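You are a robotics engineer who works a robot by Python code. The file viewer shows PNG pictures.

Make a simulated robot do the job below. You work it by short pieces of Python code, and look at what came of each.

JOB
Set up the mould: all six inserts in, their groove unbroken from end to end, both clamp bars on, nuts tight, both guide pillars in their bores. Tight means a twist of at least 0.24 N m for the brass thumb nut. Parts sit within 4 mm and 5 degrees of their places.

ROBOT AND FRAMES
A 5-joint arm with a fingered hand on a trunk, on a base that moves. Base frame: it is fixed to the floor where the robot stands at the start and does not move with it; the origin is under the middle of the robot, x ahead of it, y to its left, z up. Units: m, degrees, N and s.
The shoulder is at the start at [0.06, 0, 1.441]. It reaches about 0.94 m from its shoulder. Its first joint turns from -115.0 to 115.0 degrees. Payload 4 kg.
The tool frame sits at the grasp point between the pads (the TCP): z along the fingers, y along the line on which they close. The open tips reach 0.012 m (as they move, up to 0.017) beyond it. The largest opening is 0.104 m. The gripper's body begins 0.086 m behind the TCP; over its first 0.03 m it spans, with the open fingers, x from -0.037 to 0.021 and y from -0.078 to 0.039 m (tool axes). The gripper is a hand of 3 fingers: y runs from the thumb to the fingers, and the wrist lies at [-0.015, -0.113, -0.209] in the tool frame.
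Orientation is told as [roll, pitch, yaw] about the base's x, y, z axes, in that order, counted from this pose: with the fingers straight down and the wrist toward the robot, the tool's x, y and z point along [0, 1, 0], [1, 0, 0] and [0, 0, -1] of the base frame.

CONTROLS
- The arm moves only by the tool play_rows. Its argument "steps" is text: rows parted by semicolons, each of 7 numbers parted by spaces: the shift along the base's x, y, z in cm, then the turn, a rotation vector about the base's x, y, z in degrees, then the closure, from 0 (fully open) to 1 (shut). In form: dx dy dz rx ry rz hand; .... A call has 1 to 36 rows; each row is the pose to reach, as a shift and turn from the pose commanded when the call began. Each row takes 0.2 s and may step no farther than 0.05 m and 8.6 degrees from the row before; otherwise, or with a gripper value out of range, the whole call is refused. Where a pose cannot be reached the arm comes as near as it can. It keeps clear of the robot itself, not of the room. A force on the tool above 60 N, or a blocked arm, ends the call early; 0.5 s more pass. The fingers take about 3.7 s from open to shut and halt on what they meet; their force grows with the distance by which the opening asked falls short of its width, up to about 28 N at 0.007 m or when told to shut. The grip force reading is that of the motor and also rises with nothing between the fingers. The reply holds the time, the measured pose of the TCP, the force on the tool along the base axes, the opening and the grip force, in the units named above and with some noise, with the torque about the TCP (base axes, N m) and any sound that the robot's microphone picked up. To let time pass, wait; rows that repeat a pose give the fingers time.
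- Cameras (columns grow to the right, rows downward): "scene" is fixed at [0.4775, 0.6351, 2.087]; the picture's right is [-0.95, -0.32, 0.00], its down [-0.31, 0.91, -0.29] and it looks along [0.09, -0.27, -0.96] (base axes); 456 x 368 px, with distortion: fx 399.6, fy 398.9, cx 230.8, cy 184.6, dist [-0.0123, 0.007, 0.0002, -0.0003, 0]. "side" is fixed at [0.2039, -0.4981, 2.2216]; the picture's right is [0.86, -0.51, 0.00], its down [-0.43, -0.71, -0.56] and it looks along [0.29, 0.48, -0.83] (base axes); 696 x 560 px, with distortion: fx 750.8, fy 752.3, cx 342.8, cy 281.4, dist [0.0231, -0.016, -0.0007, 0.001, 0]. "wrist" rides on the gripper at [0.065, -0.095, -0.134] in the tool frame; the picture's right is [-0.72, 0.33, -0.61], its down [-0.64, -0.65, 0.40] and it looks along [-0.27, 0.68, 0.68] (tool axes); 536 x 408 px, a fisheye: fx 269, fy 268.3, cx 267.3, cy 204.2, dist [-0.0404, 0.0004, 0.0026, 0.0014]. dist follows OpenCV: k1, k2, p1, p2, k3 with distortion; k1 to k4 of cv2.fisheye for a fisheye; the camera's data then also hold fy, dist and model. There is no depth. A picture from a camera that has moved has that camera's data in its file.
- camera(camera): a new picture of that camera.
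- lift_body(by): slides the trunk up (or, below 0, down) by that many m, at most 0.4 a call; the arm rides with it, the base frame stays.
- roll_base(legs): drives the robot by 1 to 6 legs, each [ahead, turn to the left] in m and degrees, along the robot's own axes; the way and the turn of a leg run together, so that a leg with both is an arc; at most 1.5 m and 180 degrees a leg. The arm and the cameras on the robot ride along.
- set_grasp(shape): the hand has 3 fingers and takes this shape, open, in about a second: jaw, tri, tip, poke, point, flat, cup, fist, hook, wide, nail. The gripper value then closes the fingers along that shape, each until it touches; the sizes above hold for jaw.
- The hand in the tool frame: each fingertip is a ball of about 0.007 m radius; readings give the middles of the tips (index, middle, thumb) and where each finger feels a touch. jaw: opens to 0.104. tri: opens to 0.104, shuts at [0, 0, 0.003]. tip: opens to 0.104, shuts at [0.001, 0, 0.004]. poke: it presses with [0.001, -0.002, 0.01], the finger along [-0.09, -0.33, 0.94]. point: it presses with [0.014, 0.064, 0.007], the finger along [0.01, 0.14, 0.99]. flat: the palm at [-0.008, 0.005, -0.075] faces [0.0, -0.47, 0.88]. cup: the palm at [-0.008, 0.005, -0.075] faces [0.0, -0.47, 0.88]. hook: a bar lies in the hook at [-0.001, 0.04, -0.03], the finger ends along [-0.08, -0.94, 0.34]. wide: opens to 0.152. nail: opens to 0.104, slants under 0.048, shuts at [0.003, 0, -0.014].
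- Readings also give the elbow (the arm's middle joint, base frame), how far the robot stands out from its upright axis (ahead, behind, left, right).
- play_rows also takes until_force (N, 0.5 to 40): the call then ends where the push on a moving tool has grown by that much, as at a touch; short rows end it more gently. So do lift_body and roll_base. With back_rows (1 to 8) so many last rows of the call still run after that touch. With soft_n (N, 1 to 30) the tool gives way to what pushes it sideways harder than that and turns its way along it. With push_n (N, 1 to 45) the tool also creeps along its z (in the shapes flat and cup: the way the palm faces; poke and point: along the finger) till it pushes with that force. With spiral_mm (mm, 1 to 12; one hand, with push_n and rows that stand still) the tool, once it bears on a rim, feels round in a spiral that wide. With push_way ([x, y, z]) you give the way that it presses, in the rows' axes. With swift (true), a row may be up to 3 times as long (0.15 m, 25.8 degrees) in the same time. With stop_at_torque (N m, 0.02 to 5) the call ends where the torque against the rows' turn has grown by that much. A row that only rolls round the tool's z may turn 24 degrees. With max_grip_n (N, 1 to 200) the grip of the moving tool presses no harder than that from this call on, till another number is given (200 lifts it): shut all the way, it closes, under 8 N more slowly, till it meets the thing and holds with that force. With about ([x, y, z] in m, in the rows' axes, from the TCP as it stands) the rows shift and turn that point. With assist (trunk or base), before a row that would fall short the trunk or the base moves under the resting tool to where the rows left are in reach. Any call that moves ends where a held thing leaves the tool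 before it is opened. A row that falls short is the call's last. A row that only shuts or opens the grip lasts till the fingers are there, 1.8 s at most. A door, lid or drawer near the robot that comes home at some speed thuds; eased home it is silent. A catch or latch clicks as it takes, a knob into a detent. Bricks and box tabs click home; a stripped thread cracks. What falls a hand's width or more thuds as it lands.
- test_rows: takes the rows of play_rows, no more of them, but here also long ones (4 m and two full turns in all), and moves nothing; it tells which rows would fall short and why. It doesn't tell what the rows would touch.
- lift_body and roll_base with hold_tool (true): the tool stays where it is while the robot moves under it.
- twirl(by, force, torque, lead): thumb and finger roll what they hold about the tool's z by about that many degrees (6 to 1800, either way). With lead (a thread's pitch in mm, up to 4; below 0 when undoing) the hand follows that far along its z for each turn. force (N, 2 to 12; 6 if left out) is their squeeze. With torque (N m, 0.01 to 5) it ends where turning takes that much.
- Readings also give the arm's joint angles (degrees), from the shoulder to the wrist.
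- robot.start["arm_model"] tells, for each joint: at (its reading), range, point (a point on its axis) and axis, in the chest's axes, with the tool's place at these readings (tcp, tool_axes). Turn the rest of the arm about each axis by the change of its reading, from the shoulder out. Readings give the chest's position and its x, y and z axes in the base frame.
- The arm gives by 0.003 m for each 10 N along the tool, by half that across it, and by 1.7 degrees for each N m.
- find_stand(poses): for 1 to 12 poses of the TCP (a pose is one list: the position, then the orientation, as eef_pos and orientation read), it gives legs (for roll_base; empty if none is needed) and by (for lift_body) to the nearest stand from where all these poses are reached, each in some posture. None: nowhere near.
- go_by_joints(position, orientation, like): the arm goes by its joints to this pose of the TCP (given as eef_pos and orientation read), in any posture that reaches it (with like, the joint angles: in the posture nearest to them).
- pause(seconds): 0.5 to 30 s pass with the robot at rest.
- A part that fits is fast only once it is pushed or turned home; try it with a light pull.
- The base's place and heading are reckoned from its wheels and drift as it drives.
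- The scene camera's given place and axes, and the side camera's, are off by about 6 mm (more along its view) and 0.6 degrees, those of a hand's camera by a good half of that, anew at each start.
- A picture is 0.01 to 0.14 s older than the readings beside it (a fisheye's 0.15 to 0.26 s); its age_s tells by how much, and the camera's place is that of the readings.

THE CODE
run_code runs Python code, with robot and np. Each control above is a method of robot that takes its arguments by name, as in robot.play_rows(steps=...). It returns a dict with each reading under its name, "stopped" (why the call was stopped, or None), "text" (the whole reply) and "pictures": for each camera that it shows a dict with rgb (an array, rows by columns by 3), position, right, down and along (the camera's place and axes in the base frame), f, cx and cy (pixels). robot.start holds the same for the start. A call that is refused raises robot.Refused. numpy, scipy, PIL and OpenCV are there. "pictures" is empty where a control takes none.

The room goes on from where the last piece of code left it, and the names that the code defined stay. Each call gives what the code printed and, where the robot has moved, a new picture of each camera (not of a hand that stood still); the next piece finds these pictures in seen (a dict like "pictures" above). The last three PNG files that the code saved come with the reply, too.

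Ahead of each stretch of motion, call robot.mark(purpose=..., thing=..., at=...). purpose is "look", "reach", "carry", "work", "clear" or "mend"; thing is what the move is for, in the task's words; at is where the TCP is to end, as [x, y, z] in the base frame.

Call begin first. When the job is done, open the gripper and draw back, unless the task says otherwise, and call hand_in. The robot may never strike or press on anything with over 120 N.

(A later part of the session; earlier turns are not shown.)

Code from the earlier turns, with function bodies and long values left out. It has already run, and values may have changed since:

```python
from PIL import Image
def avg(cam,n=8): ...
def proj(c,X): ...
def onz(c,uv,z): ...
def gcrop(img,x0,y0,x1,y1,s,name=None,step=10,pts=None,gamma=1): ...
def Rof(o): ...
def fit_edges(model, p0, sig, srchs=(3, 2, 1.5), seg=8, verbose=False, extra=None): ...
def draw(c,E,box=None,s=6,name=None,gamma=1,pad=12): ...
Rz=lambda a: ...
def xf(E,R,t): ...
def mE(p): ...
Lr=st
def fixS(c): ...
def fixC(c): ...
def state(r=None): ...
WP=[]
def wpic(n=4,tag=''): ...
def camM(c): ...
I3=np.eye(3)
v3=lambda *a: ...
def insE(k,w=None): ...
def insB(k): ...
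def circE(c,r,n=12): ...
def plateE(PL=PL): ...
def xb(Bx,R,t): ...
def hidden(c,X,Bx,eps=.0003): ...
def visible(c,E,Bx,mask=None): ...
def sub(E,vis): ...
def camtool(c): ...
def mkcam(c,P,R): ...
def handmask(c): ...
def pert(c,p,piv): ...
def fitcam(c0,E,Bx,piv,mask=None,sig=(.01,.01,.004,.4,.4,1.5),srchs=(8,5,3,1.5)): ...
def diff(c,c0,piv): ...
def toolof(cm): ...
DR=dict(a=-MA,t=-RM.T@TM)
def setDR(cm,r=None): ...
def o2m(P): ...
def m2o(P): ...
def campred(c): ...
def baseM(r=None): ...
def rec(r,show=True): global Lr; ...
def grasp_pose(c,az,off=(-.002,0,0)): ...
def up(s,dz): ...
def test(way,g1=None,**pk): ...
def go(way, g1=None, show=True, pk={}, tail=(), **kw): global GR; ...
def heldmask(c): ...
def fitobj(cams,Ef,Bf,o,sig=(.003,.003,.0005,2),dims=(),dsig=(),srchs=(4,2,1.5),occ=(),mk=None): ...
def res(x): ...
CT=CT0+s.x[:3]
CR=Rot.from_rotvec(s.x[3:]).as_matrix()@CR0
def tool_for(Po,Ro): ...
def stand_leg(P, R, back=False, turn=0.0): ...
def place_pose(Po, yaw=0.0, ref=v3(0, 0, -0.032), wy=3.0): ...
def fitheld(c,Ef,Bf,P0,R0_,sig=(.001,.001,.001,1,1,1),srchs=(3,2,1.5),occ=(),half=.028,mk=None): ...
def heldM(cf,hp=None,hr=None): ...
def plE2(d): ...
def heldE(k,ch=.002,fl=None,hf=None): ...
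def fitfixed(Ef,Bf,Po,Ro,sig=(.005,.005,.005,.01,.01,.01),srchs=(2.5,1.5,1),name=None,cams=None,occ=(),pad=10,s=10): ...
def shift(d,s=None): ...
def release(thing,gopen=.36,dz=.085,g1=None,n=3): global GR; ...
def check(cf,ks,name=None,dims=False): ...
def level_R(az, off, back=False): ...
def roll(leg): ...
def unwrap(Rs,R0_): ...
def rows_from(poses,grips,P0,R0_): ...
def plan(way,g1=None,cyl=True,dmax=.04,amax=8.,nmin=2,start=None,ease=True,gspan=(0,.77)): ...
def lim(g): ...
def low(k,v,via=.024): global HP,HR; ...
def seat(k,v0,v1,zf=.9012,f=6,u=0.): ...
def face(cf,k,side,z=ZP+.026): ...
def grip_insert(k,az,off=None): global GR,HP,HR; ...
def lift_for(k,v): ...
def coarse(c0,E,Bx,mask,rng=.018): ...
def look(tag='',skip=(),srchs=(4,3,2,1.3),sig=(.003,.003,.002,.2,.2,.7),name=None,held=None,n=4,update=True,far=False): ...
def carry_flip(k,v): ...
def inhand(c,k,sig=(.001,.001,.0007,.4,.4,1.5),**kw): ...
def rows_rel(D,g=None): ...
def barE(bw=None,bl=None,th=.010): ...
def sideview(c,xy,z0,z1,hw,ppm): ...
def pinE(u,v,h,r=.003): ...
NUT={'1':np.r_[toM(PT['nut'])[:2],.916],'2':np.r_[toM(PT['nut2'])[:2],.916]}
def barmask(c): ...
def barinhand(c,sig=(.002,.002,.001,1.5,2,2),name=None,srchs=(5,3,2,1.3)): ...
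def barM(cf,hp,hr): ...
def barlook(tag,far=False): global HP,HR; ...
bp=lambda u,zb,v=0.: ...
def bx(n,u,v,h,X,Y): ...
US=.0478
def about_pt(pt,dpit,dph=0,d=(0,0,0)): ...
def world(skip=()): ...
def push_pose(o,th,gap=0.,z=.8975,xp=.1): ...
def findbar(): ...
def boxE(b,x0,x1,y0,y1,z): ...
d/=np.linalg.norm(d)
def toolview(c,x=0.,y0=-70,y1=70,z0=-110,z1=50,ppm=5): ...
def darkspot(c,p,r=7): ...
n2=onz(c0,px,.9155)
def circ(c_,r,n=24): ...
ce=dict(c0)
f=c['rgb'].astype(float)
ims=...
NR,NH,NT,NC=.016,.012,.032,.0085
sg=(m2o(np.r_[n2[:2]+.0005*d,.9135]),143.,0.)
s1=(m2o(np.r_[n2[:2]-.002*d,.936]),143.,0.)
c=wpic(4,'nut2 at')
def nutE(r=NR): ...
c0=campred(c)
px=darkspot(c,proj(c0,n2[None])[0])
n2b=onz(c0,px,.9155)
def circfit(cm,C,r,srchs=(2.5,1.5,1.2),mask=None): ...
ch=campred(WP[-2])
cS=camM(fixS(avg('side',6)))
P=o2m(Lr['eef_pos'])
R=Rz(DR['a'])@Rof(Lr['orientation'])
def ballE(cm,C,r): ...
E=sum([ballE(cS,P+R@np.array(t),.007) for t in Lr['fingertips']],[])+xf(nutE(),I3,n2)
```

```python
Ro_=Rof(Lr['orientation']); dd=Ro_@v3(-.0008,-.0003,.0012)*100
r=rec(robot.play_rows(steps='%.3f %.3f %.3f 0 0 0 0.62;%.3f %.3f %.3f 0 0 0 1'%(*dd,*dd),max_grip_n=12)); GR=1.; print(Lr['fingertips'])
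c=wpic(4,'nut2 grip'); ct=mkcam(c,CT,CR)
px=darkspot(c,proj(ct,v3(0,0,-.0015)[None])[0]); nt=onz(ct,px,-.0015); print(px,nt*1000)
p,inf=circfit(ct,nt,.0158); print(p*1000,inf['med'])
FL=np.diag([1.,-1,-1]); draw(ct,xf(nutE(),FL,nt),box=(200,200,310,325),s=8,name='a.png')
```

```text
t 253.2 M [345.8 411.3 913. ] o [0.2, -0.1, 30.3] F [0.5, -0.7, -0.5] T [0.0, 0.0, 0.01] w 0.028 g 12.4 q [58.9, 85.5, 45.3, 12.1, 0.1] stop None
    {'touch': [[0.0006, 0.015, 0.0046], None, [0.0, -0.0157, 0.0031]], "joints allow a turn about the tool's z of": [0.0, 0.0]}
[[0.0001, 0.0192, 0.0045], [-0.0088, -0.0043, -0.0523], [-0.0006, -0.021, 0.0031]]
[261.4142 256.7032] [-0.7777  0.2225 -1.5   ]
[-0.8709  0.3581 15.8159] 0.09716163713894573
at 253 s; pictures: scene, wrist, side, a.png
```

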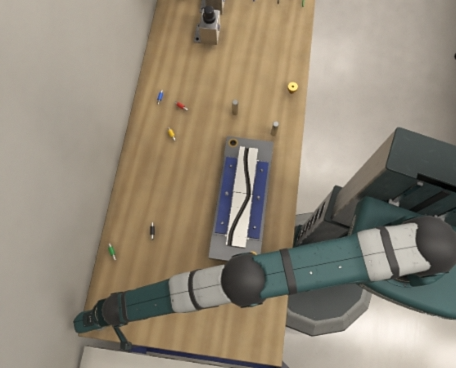

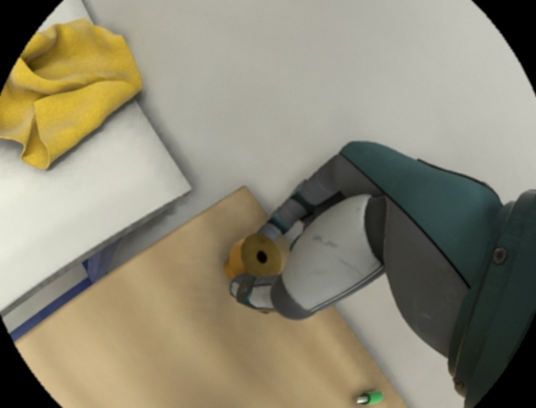

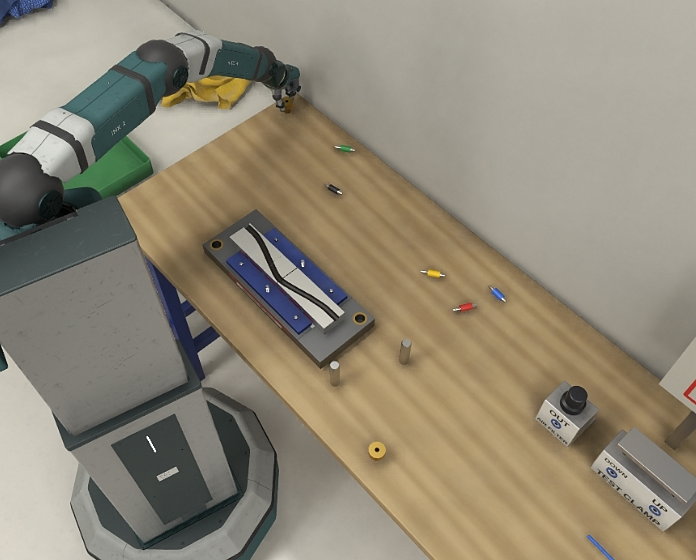

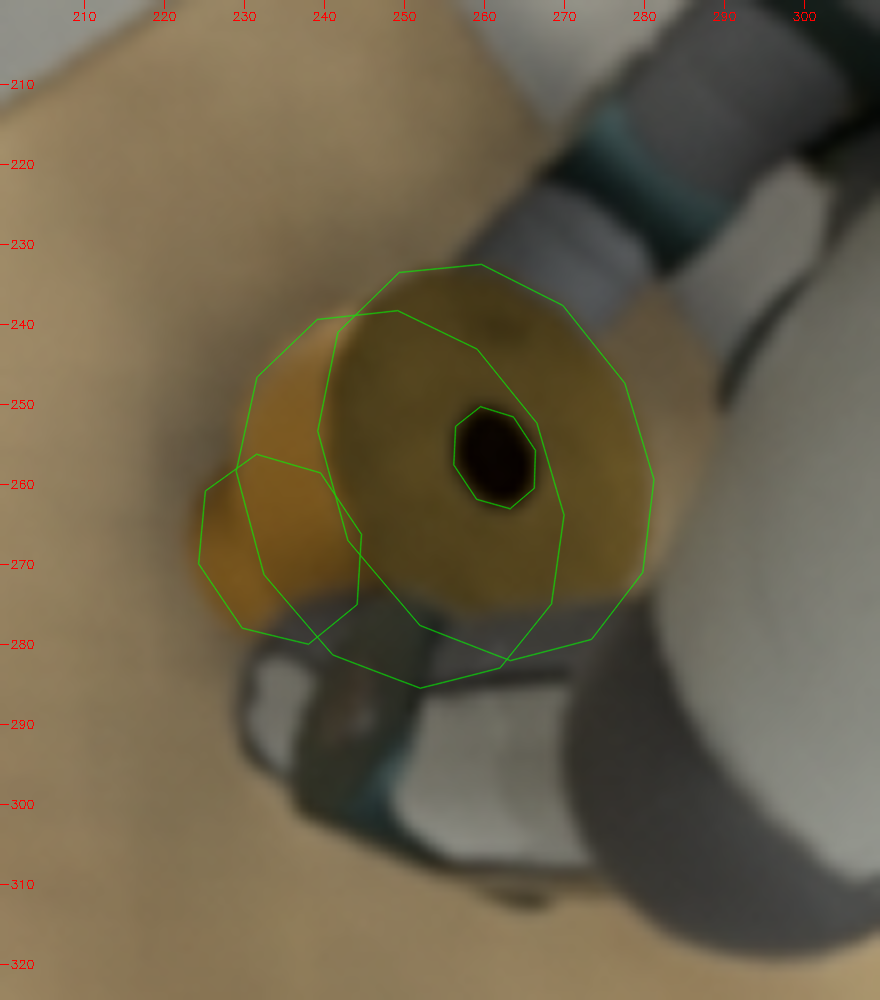

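```python
cref=c; NUT.pop('2'); ST={'far':v3(US,0,.9385),'near':v3(-US,0,.9385)}
s0=state(); s1=shift(np.r_[-.012*d,.035]); s2=(m2o(v3(.075,.03,.997)),143.,0.); s3=(m2o(v3(US,0,.985)),143.,0.)
robot.mark(purpose='carry',thing='brass thumb nut',at=m2o(v3(US,0,.965)).tolist())
print(test([s1,s2,s3])); go([s1,s2,s3],pk=dict(dmax=.035))
nutB=[(I3,v3(0,0,.004),v3(.015,.015,.006)),(I3,v3(0,0,.02),v3(.009,.009,.011))]
cf=look('nut2 over',held=nutB,far=True,name='a.png'); c=WP[-1]
Image.fromarray(np.hstack([gcrop(x['rgb'],200,220,290,310,8) for x in(cref,c)])).save('b.png')
```

```text
True
t 257.3 M [ 46.6   2.1 982.5] o [0.1, -0.1, -11.7] F [1.0, 0.6, -0.6] T [0.01, -0.02, 0.02] w 0.0276 g 12.4 q [100.8, 45.7, 131.8, -34.6, 0.2] stop None
    {'touch': [[-0.0003, 0.0149, 0.0038], None, [-0.0002, -0.0162, 0.0028]], "joints allow a turn about the tool's z of": [0.0, 0.0]}
look nut2 over [ 0.93  3.5   0.26 -0.16  0.32 -0.29] med 0.16 n 126 sd [0.1  0.14 0.11 0.06 0.09 0.03]
at 257 s; pictures: scene, wrist, side, a.png, b.png
```

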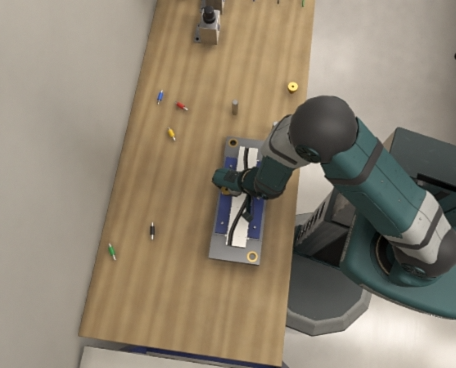

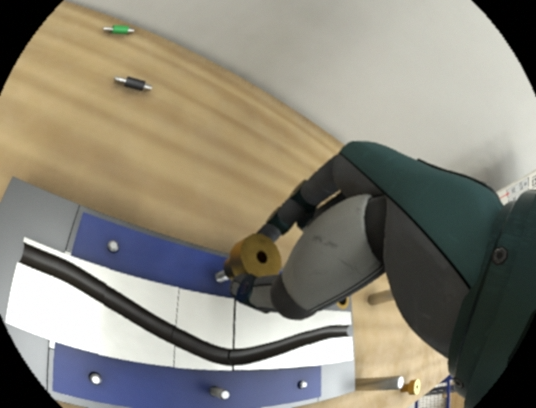

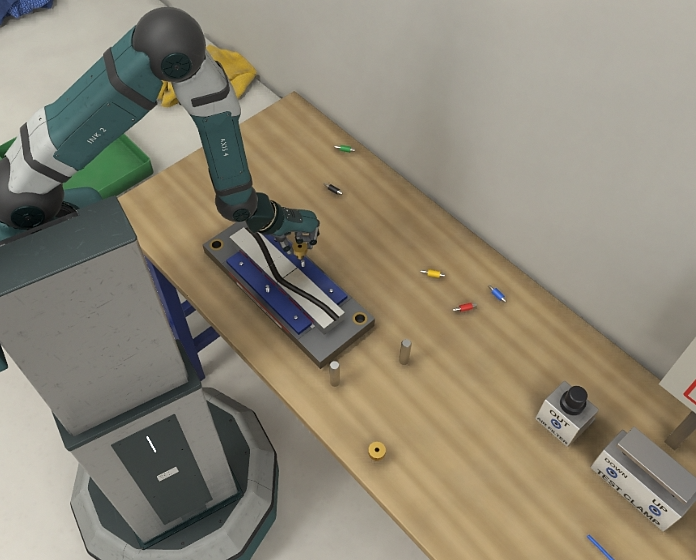

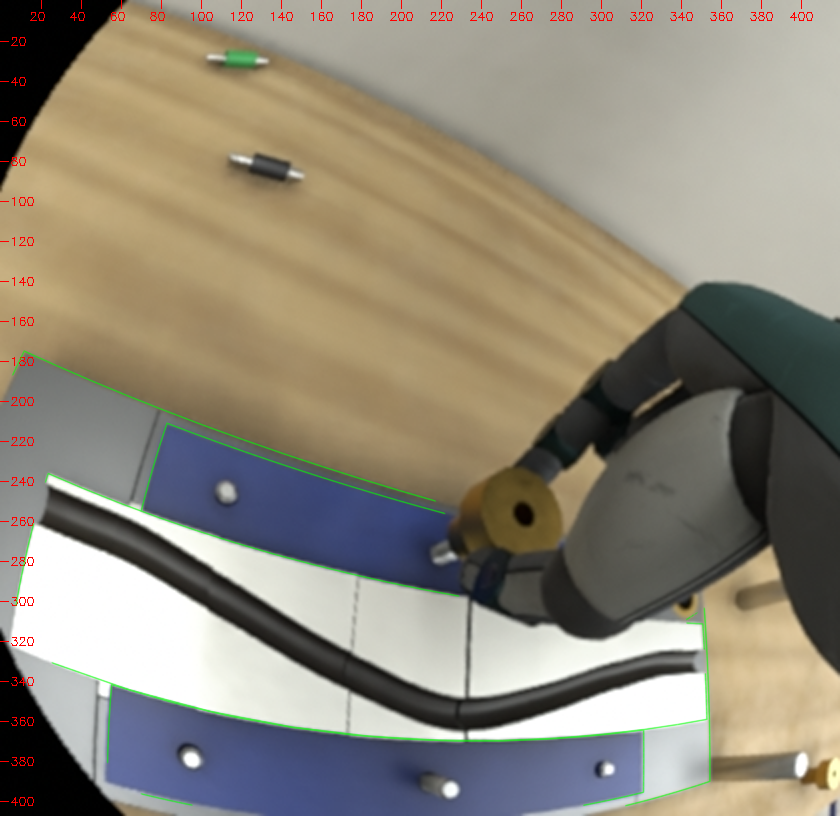

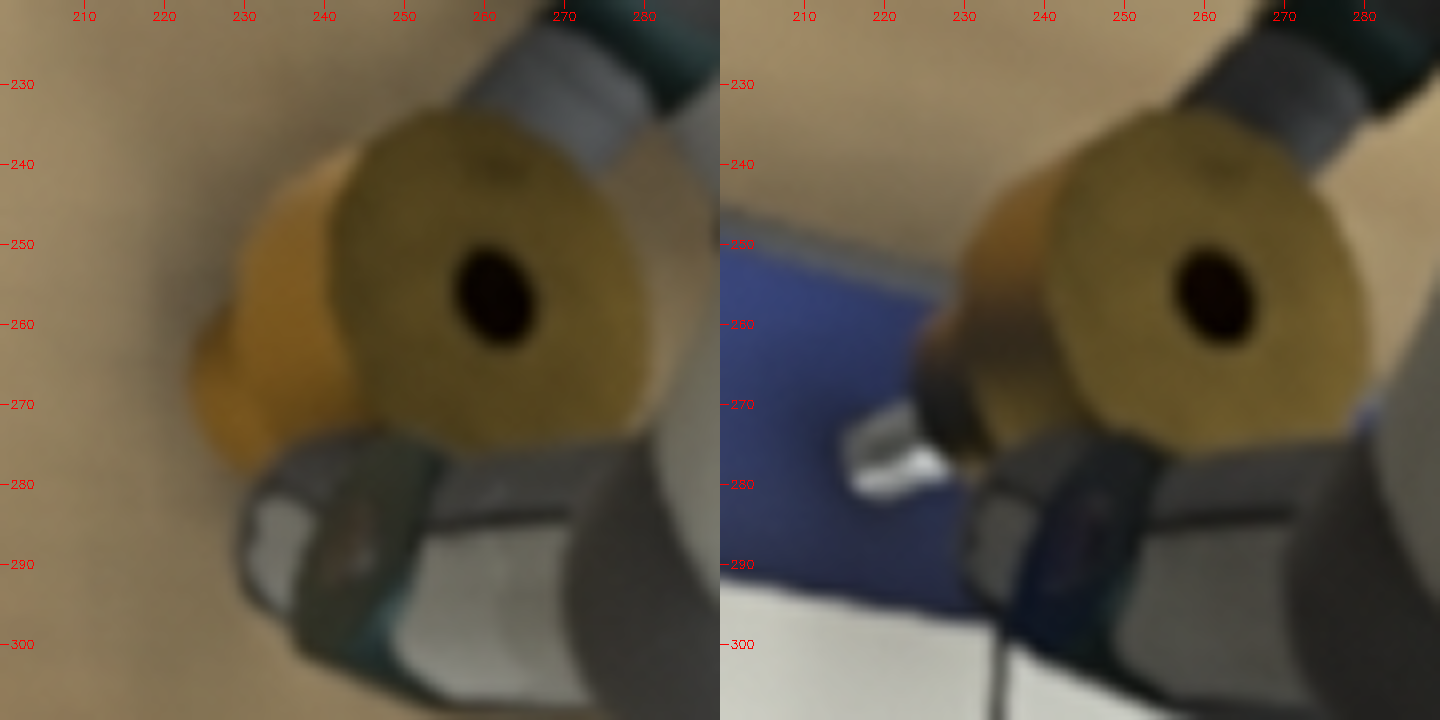

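```python
def studE(u,v=0,z0=.9222,z1=.9385,r=.004): return circ(v3(u,v,z0),r,16)+circ(v3(u,v,z1),r,16)
def tile(cm,E,C,hw=16,s=14):
    p=proj(cm,np.array([C]))[0].round().astype(int); H_,W_=cm['rgb'].shape[:2]; x0=int(np.clip(p[0]-hw,0,W_-2*hw)); y0=int(np.clip(p[1]-hw,0,H_-2*hw))
    return draw(cm,E,box=(x0,y0,x0+2*hw,y0+2*hw),s=s)
T=[tile(cf,studE(US),v3(US,0,.93)),tile(cf,studE(-US),v3(-US,0,.93))]+[tile(cf,studE(u,v,z1=.927,r=.0035),v3(u,v,.925)) for u,v in((US,.0897),(-US,.0897),(-US,-.0897))]
cS=camM(fixS(avg('side',8))); P,R=toolof(cf); NTOP=v3(-.0004,-.0003,-.0022); print('nut top',((P+R@NTOP)*1000).round(2),'bottom',((P+R@(NTOP+[0,0,NT]))*1000).round(2))
T.append(tile(cS,studE(US)+xf(xf(nutE(),FL,NTOP),R,P),v3(US,0,.955)))
Image.fromarray(np.vstack([np.hstack(T[:3]),np.hstack(T[3:])])).save('a.png')
```

```text
nut top [ 47.09   5.32 984.96] bottom [ 46.99   5.26 952.96]
at 257 s; pictures: a.png
```

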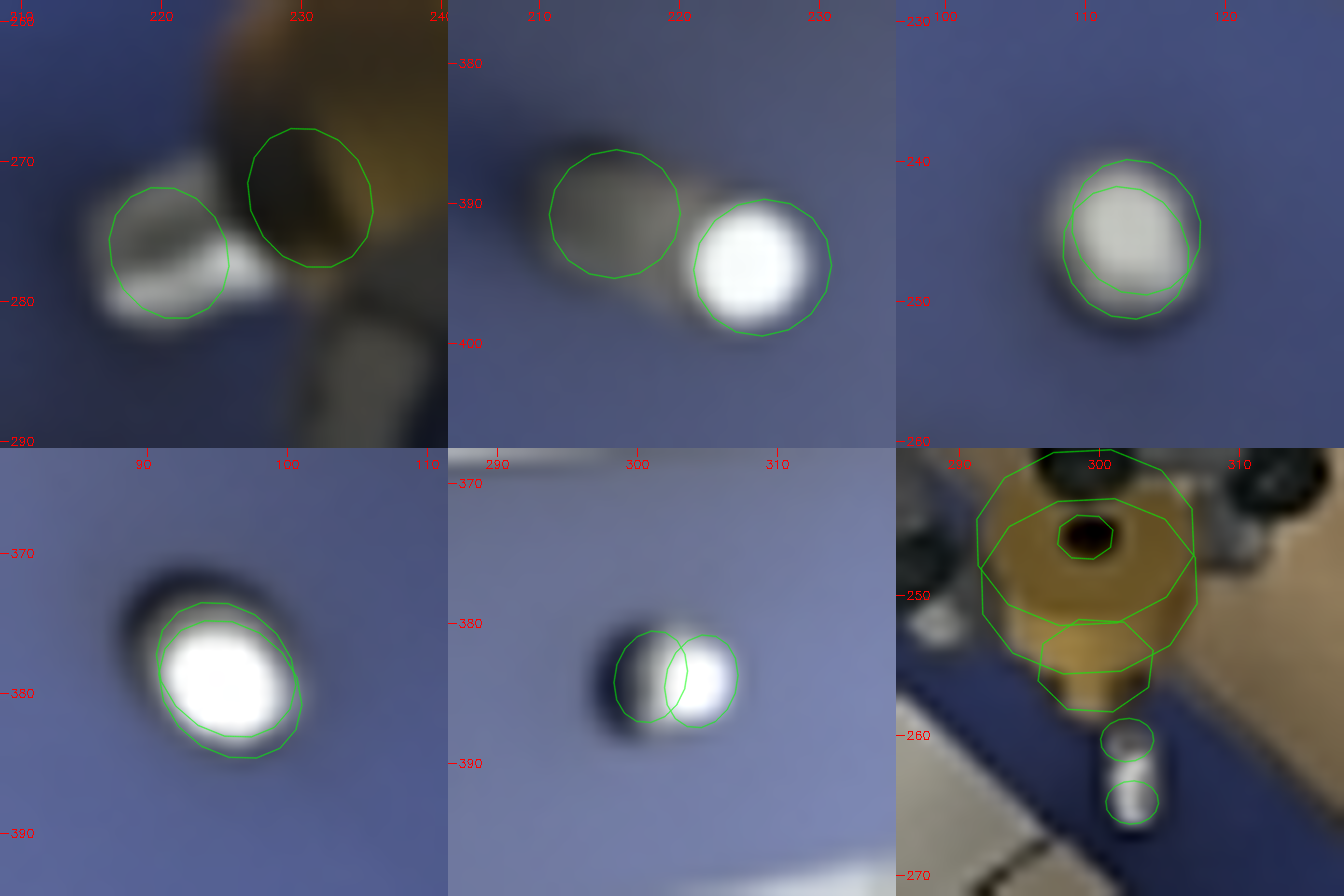

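```python
def nutpos(cf):
    P,R=toolof(cf); t,b=P+R@NTOP,P+R@(NTOP+[0,0,NT]); print('nut top',(t*1000).round(2),'bottom',(b*1000).round(2)); return t,b
def nutlook(tag,u):
    cf=look(tag,held=nutB); t,b=nutpos(cf); P,R=toolof(cf); cS=camM(fixS(avg('side',8))); cC=camM(fixC(avg('scene',8))); E=studE(u,.0005)+xf(xf(nutE(),FL,NTOP),R,P)
    T=[tile(cf,E,v3(u,0,.945),32,8),tile(cS,E,v3(u,0,.95),16,16),tile(cC,E,v3(u,0,.95),16,16)]
    T2=[tile(cf,[],v3(u,0,.945),32,8),tile(cS,[],v3(u,0,.95),16,16),tile(cf,studE(-u,.0005),v3(-u,0,.93),16,16)]
    Image.fromarray(np.vstack([np.hstack(T),np.hstack(T2)])).save('a.png'); return cf,t,b
t,b=nutpos(cf); s=shift(v3(US,.0005,.9415)-b); go([s],pk=dict(dmax=.006)); cf,t,b=nutlook('nut2 low',US)
```

```text
nut top [ 47.09   5.32 984.96] bottom [ 46.99   5.26 952.96]
t 258.6 M [ 48.9  -0.4 973.6] o [0.1, 0.0, -12.3] F [-0.7, 0.7, -1.4] T [-0.01, 0.0, 0.01] w 0.0276 g 12.3 q [101.2, 47.8, 130.4, -35.2, 0.2] stop None
    {'touch': [[0.0003, 0.0145, 0.0037], None, [0.0003, -0.016, 0.0029]], "joints allow a turn about the tool's z of": [0.0, 0.0]}
look nut2 low [-0.42  0.59 -1.53 -0.43 -0.06  0.01] med 0.17 n 123 sd [0.09 0.15 0.1  0.06 0.09 0.02]
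nut top [ 48.05  -0.   974.23] bottom [ 48.11  -0.19 942.23]
at 259 s; pictures: scene, wrist, side, a.png
```

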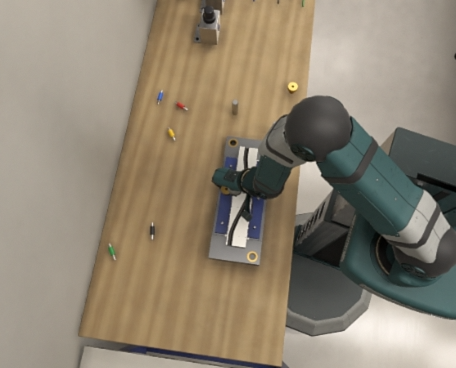

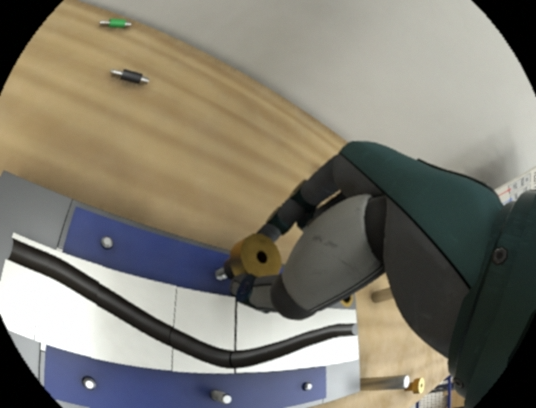

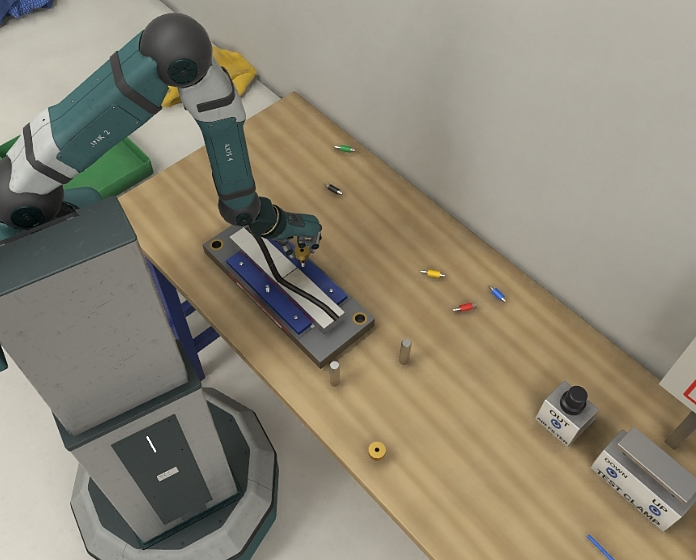

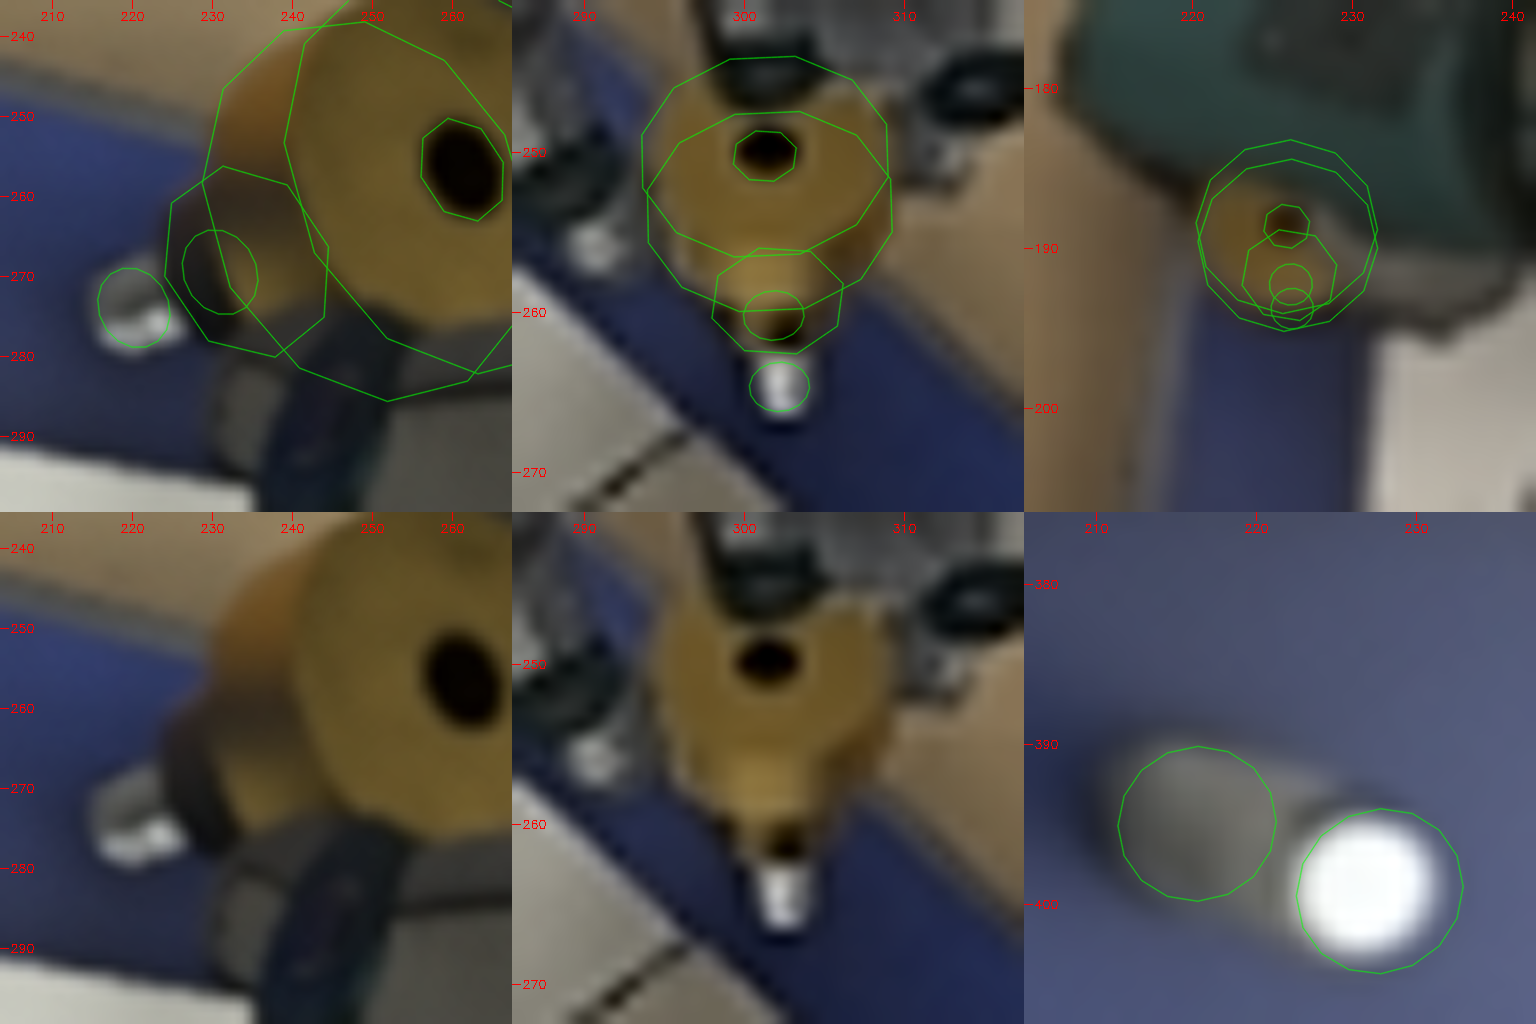

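```python
D=[(-.0003,.0006,-z) for z in(.001,.0025,.004,.0055,.007,.0085,.010,.012,.014,.016,.018,.020)]
rec(robot.play_rows(steps=rows_rel(D),until_force=3)); cf,t,b=nutlook('nut2 on',US)
```

```text
t 261.3 M [ 49.1   1.3 955.3] o [0.1, -0.1, -12.3] F [0.2, 1.9, -1.1] T [-0.02, 0.0, -0.01] w 0.0276 g 12.2 q [101.3, 50.7, 129.1, -36.8, 0.2] stop stopped in row 11: the force on the tool changed by as much as was asked; the commanded pose now lies on the row's line, as far along as the tool got
    {'touch': [[-0.0003, 0.0149, 0.003], None, [0.0001, -0.016, 0.0028]], "joints allow a turn about the tool's z of": [0.0, 0.0], 'stopped in row 11': "the force on the tool changed by as much as was asked; the commanded pose now lies on the row's line, as far along as the tool got"}
look nut2 on [-0.56 -1.19  0.98 -0.37  0.03  0.03] med 0.19 n 119 sd [0.06 0.12 0.09 0.06 0.09 0.03]
nut top [ 48.13  -0.11 958.51] bottom [ 48.19  -0.29 926.51]
at 261 s; pictures: scene, wrist, side, a.png
```

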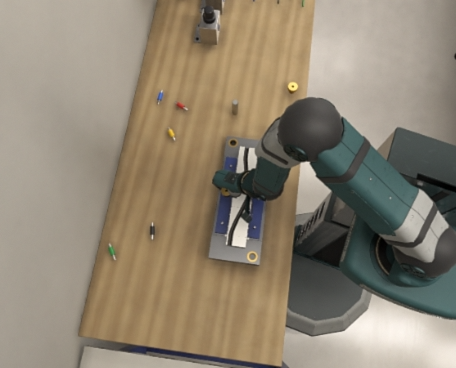

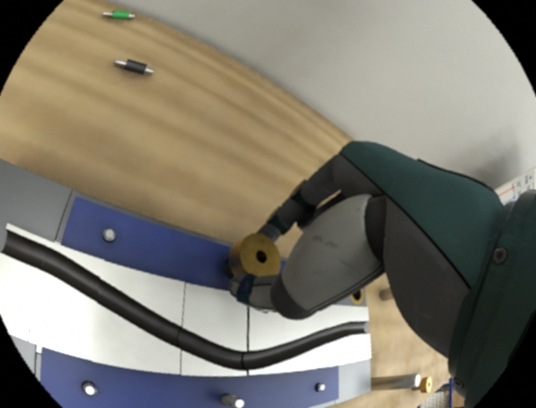

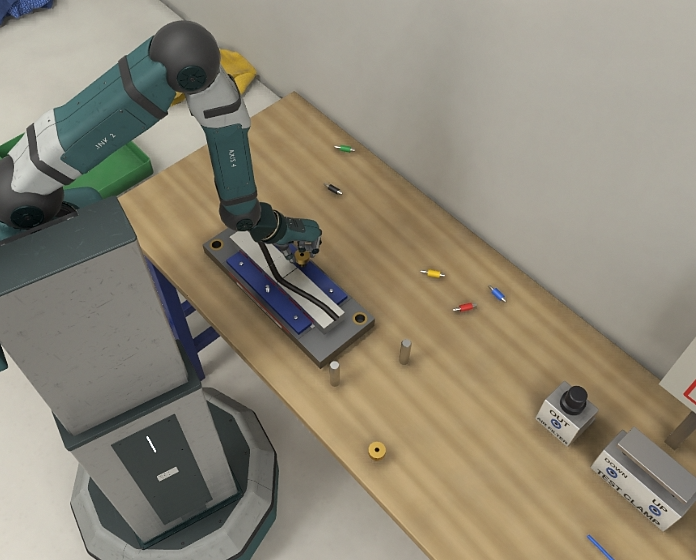

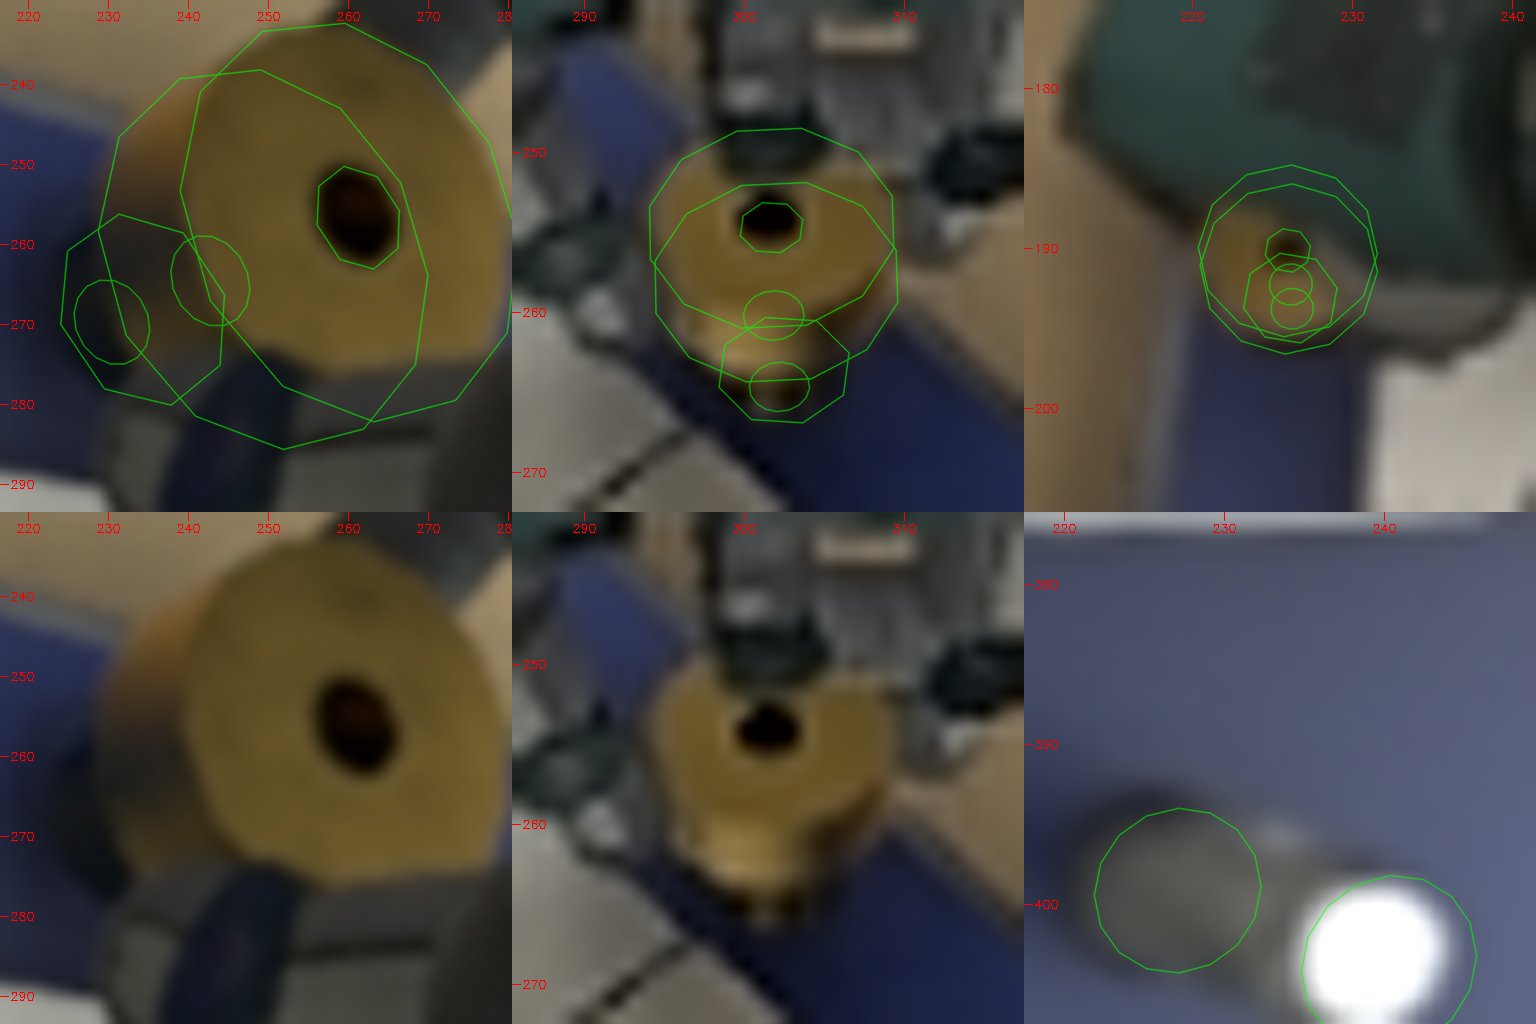

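```python
cS_on=camM(fixS(avg('side',10))); hs0=darkspot(cS_on,(301.5,254),4); print(hs0)
robot.mark(purpose='work',thing='brass thumb nut',at=(np.array(Lr['eef_pos'])-[0,0,.004]).tolist())
r=rec(robot.twirl(by=360,force=6,torque=.15,lead=1.25)); print(r['text'])
cf,t,b=nutlook('nut2 tw1',US); cS=camM(fixS(avg('side',10))); hs=darkspot(cS,(301.5,254),4); print(hs,hs-hs0)
def nutz(cm,u,r=7):
    px=darkspot(cm,proj(cm,v3(u,0,.956)[None])[0],r); zs=np.arange(.945,.97,.0001); e=np.linalg.norm(proj(cm,np.c_[0*zs+u,0*zs+.0005,zs])-px,axis=1); return round(zs[e.argmin()]*1000,1),round(e.min(),2)
print(nutz(WP[-2]['fit'],US),nutz(cf,US),nutz(cS_on,US,4),nutz(cS,US,4))
```

```text
[301.6699 252.254 ]
t 281.8 M [ 48.3   0.1 956.1] o [0.1, 0.0, -12.3] F [-0.2, -0.3, 0.4] T [-0.01, 0.01, -0.01] w 0.0327 g 0.0 q [101.3, 50.7, 129.1, -36.8, 0.2] stop None
    {'fingers rolled': 362.0, 'strokes': 10}
time: 281.8
eef_pos: [0.5952, 0.3349, 0.9529]
orientation: [0.1, 0.0, -12.3]
force: [-0.2, -0.3, 0.4]
ft_torque: [-0.01, 0.01, -0.01]
gripper_width: 0.0327
grasp_force: 0.0
shape: tip
fingertips: [[0.0075, 0.0218, 0.0042], [-0.0086, -0.0027, -0.051], [-0.0071, -0.0237, 0.0037]]
joint angles: [101.3, 50.7, 0.0, 129.1, 0.0, -36.8, 0.2]
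elbow: [0.4433, 0.3509, 1.5163]
trunk travel left (down, up): [-0.845, 0.145]
robot x, y, heading: [0.1607, 0.3527, 89.3]
stands out: [0.286, 0.286, 0.326, 0.482]
chest position: [0.1621, 0.3508, 1.3312]
chest axes: [[0.0137, 0.9999, 0.0], [-0.9999, 0.0137, 0.0001], [0.0001, 0.0, 1.0]]
fingers rolled: 362.0
strokes: 10
look nut2 tw1 [-0.11  0.09 -0.01 -0.41 -0.06 -0.03] med 0.16 n 120 sd [0.06 0.11 0.09 0.05 0.08 0.03]
nut top [ 47.71  -0.05 958.3 ] bottom [ 47.76  -0.23 926.3 ]
[302.8734 252.2533] [ 1.2035 -0.0008]
(np.float64(959.0), np.float64(0.28)) (np.float64(957.3), np.float64(0.53)) (np.float64(964.1), np.float64(0.26)) (np.float64(963.9), np.float64(1.54))
at 282 s; pictures: scene, wrist, side, a.png
```

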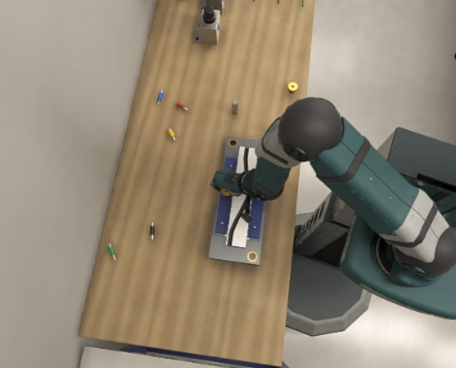

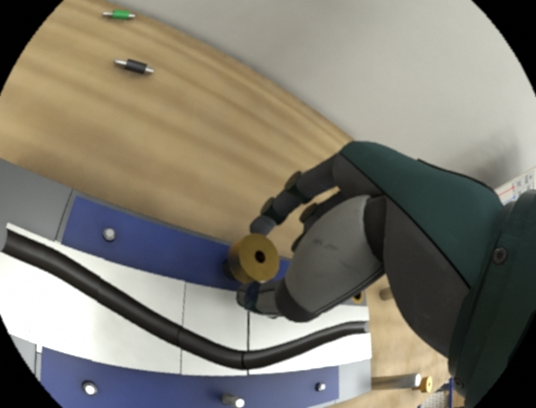

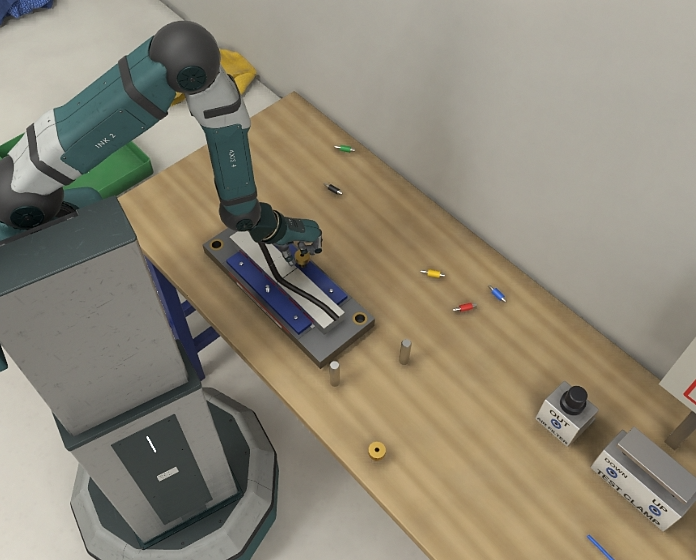

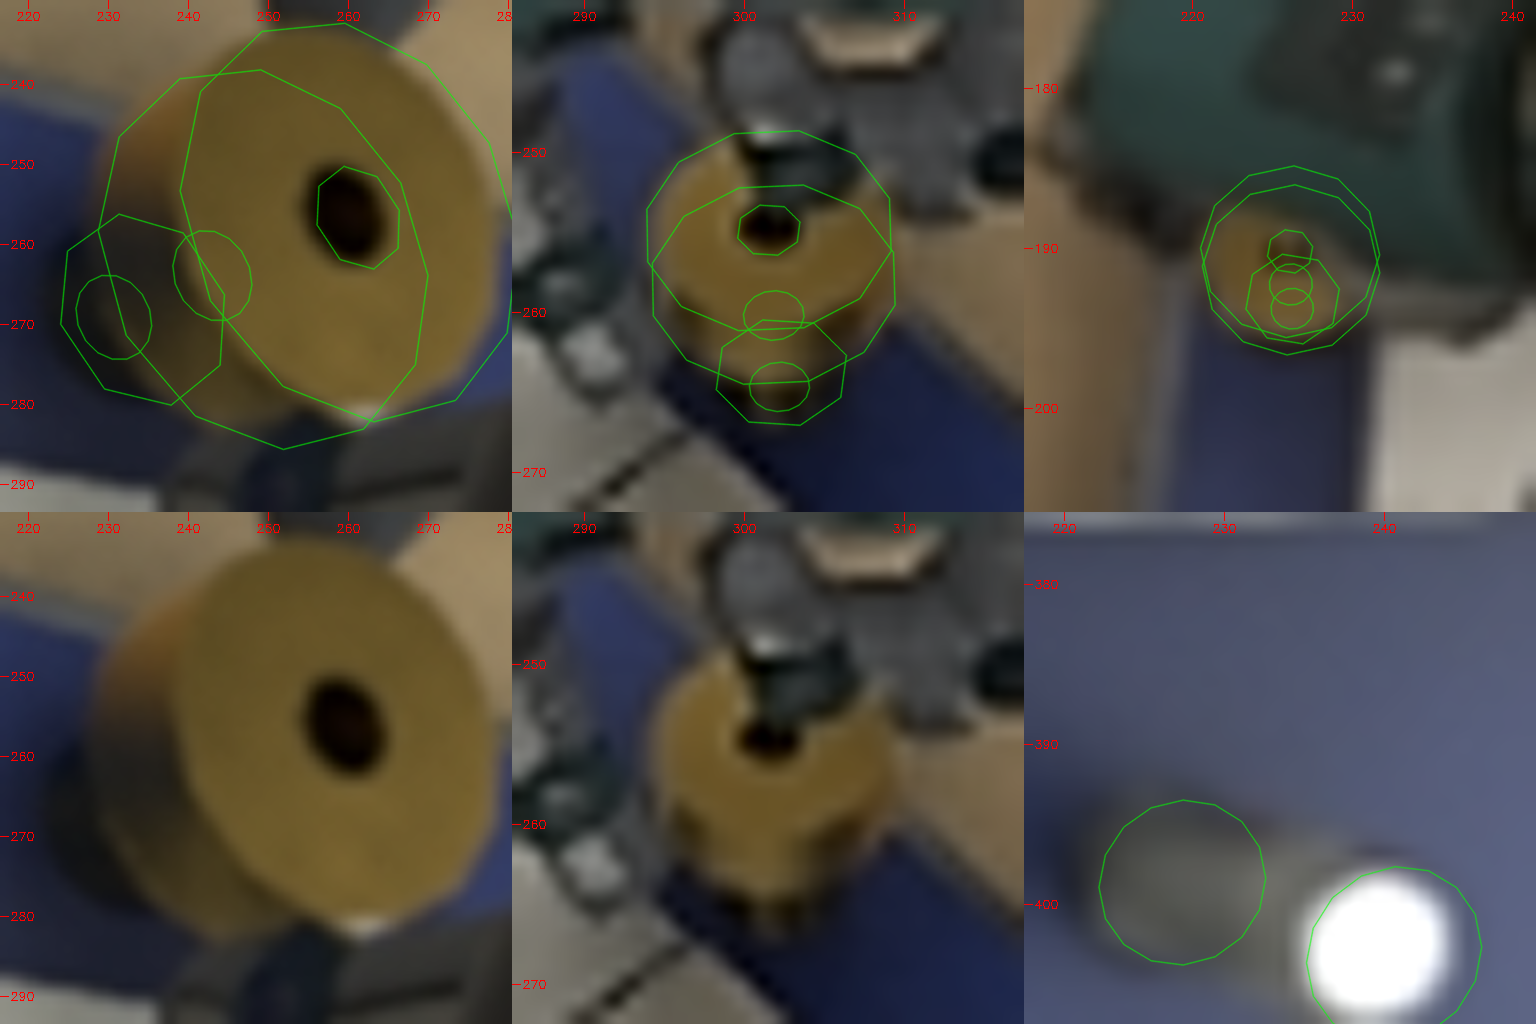

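```python
r=rec(robot.twirl(by=1080,force=8,torque=.32,lead=1.25)); print(r['text'])
cf,t,b=nutlook('nut2 tw2',US); print(nutz(cf,US))
```

```text
t 326.4 M [ 48.6  -0.  951.2] o [0.3, 0.1, -12.1] F [-1.1, -0.9, 3.0] T [0.03, 0.13, 0.03] w 0.028 g 9.3 q [101.2, 51.8, 128.4, -37.0, 0.3] stop the wrist has no room to roll
    {'mean force': [-0.29, 0.14, 3.72], 'touch': [[-0.0001, 0.0146, 0.0027], None, [0.0011, -0.0186, 0.006]], 'fingers rolled': 776.0, 'strokes': 19}
time: 326.4
eef_pos: [0.5957, 0.3348, 0.948]
orientation: [0.3, 0.1, -12.1]
force: [-1.1, -0.9, 3.0]
mean force: [-0.29, 0.14, 3.72]
ft_torque: [0.03, 0.13, 0.03]
gripper_width: 0.028
grasp_force: 9.3
shape: tip
fingertips: [[-0.0001, 0.0202, 0.0024], [-0.009, -0.003, -0.0582], [0.0003, -0.0207, 0.003]]
touch: [[-0.0001, 0.0146, 0.0027], -, [0.0011, -0.0186, 0.006]]
joint angles: [101.2, 51.8, 0.0, 128.4, 0.0, -37.0, 0.3]
elbow: [0.4435, 0.3528, 1.5116]
trunk travel left (down, up): [-0.845, 0.145]
robot x, y, heading: [0.1607, 0.3527, 89.3]
stands out: [0.286, 0.286, 0.326, 0.481]
chest position: [0.1618, 0.3509, 1.3311]
chest axes: [[0.0138, 0.9999, 0.0], [-0.9999, 0.0138, -0.0002], [-0.0002, 0.0, 1.0]]
fingers rolled: 776.0
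strokes: 19
stopped: the wrist has no room to roll
look nut2 tw2 [-0.75  0.97 -0.98 -0.42 -0.22 -0.03] med 0.19 n 124 sd [0.05 0.12 0.08 0.05 0.08 0.03]
nut top [ 47.42   0.7  952.42] bottom [ 47.56   0.64 920.42]
(np.float64(954.0), np.float64(0.28))
at 326 s; pictures: scene, wrist, side, a.png
```

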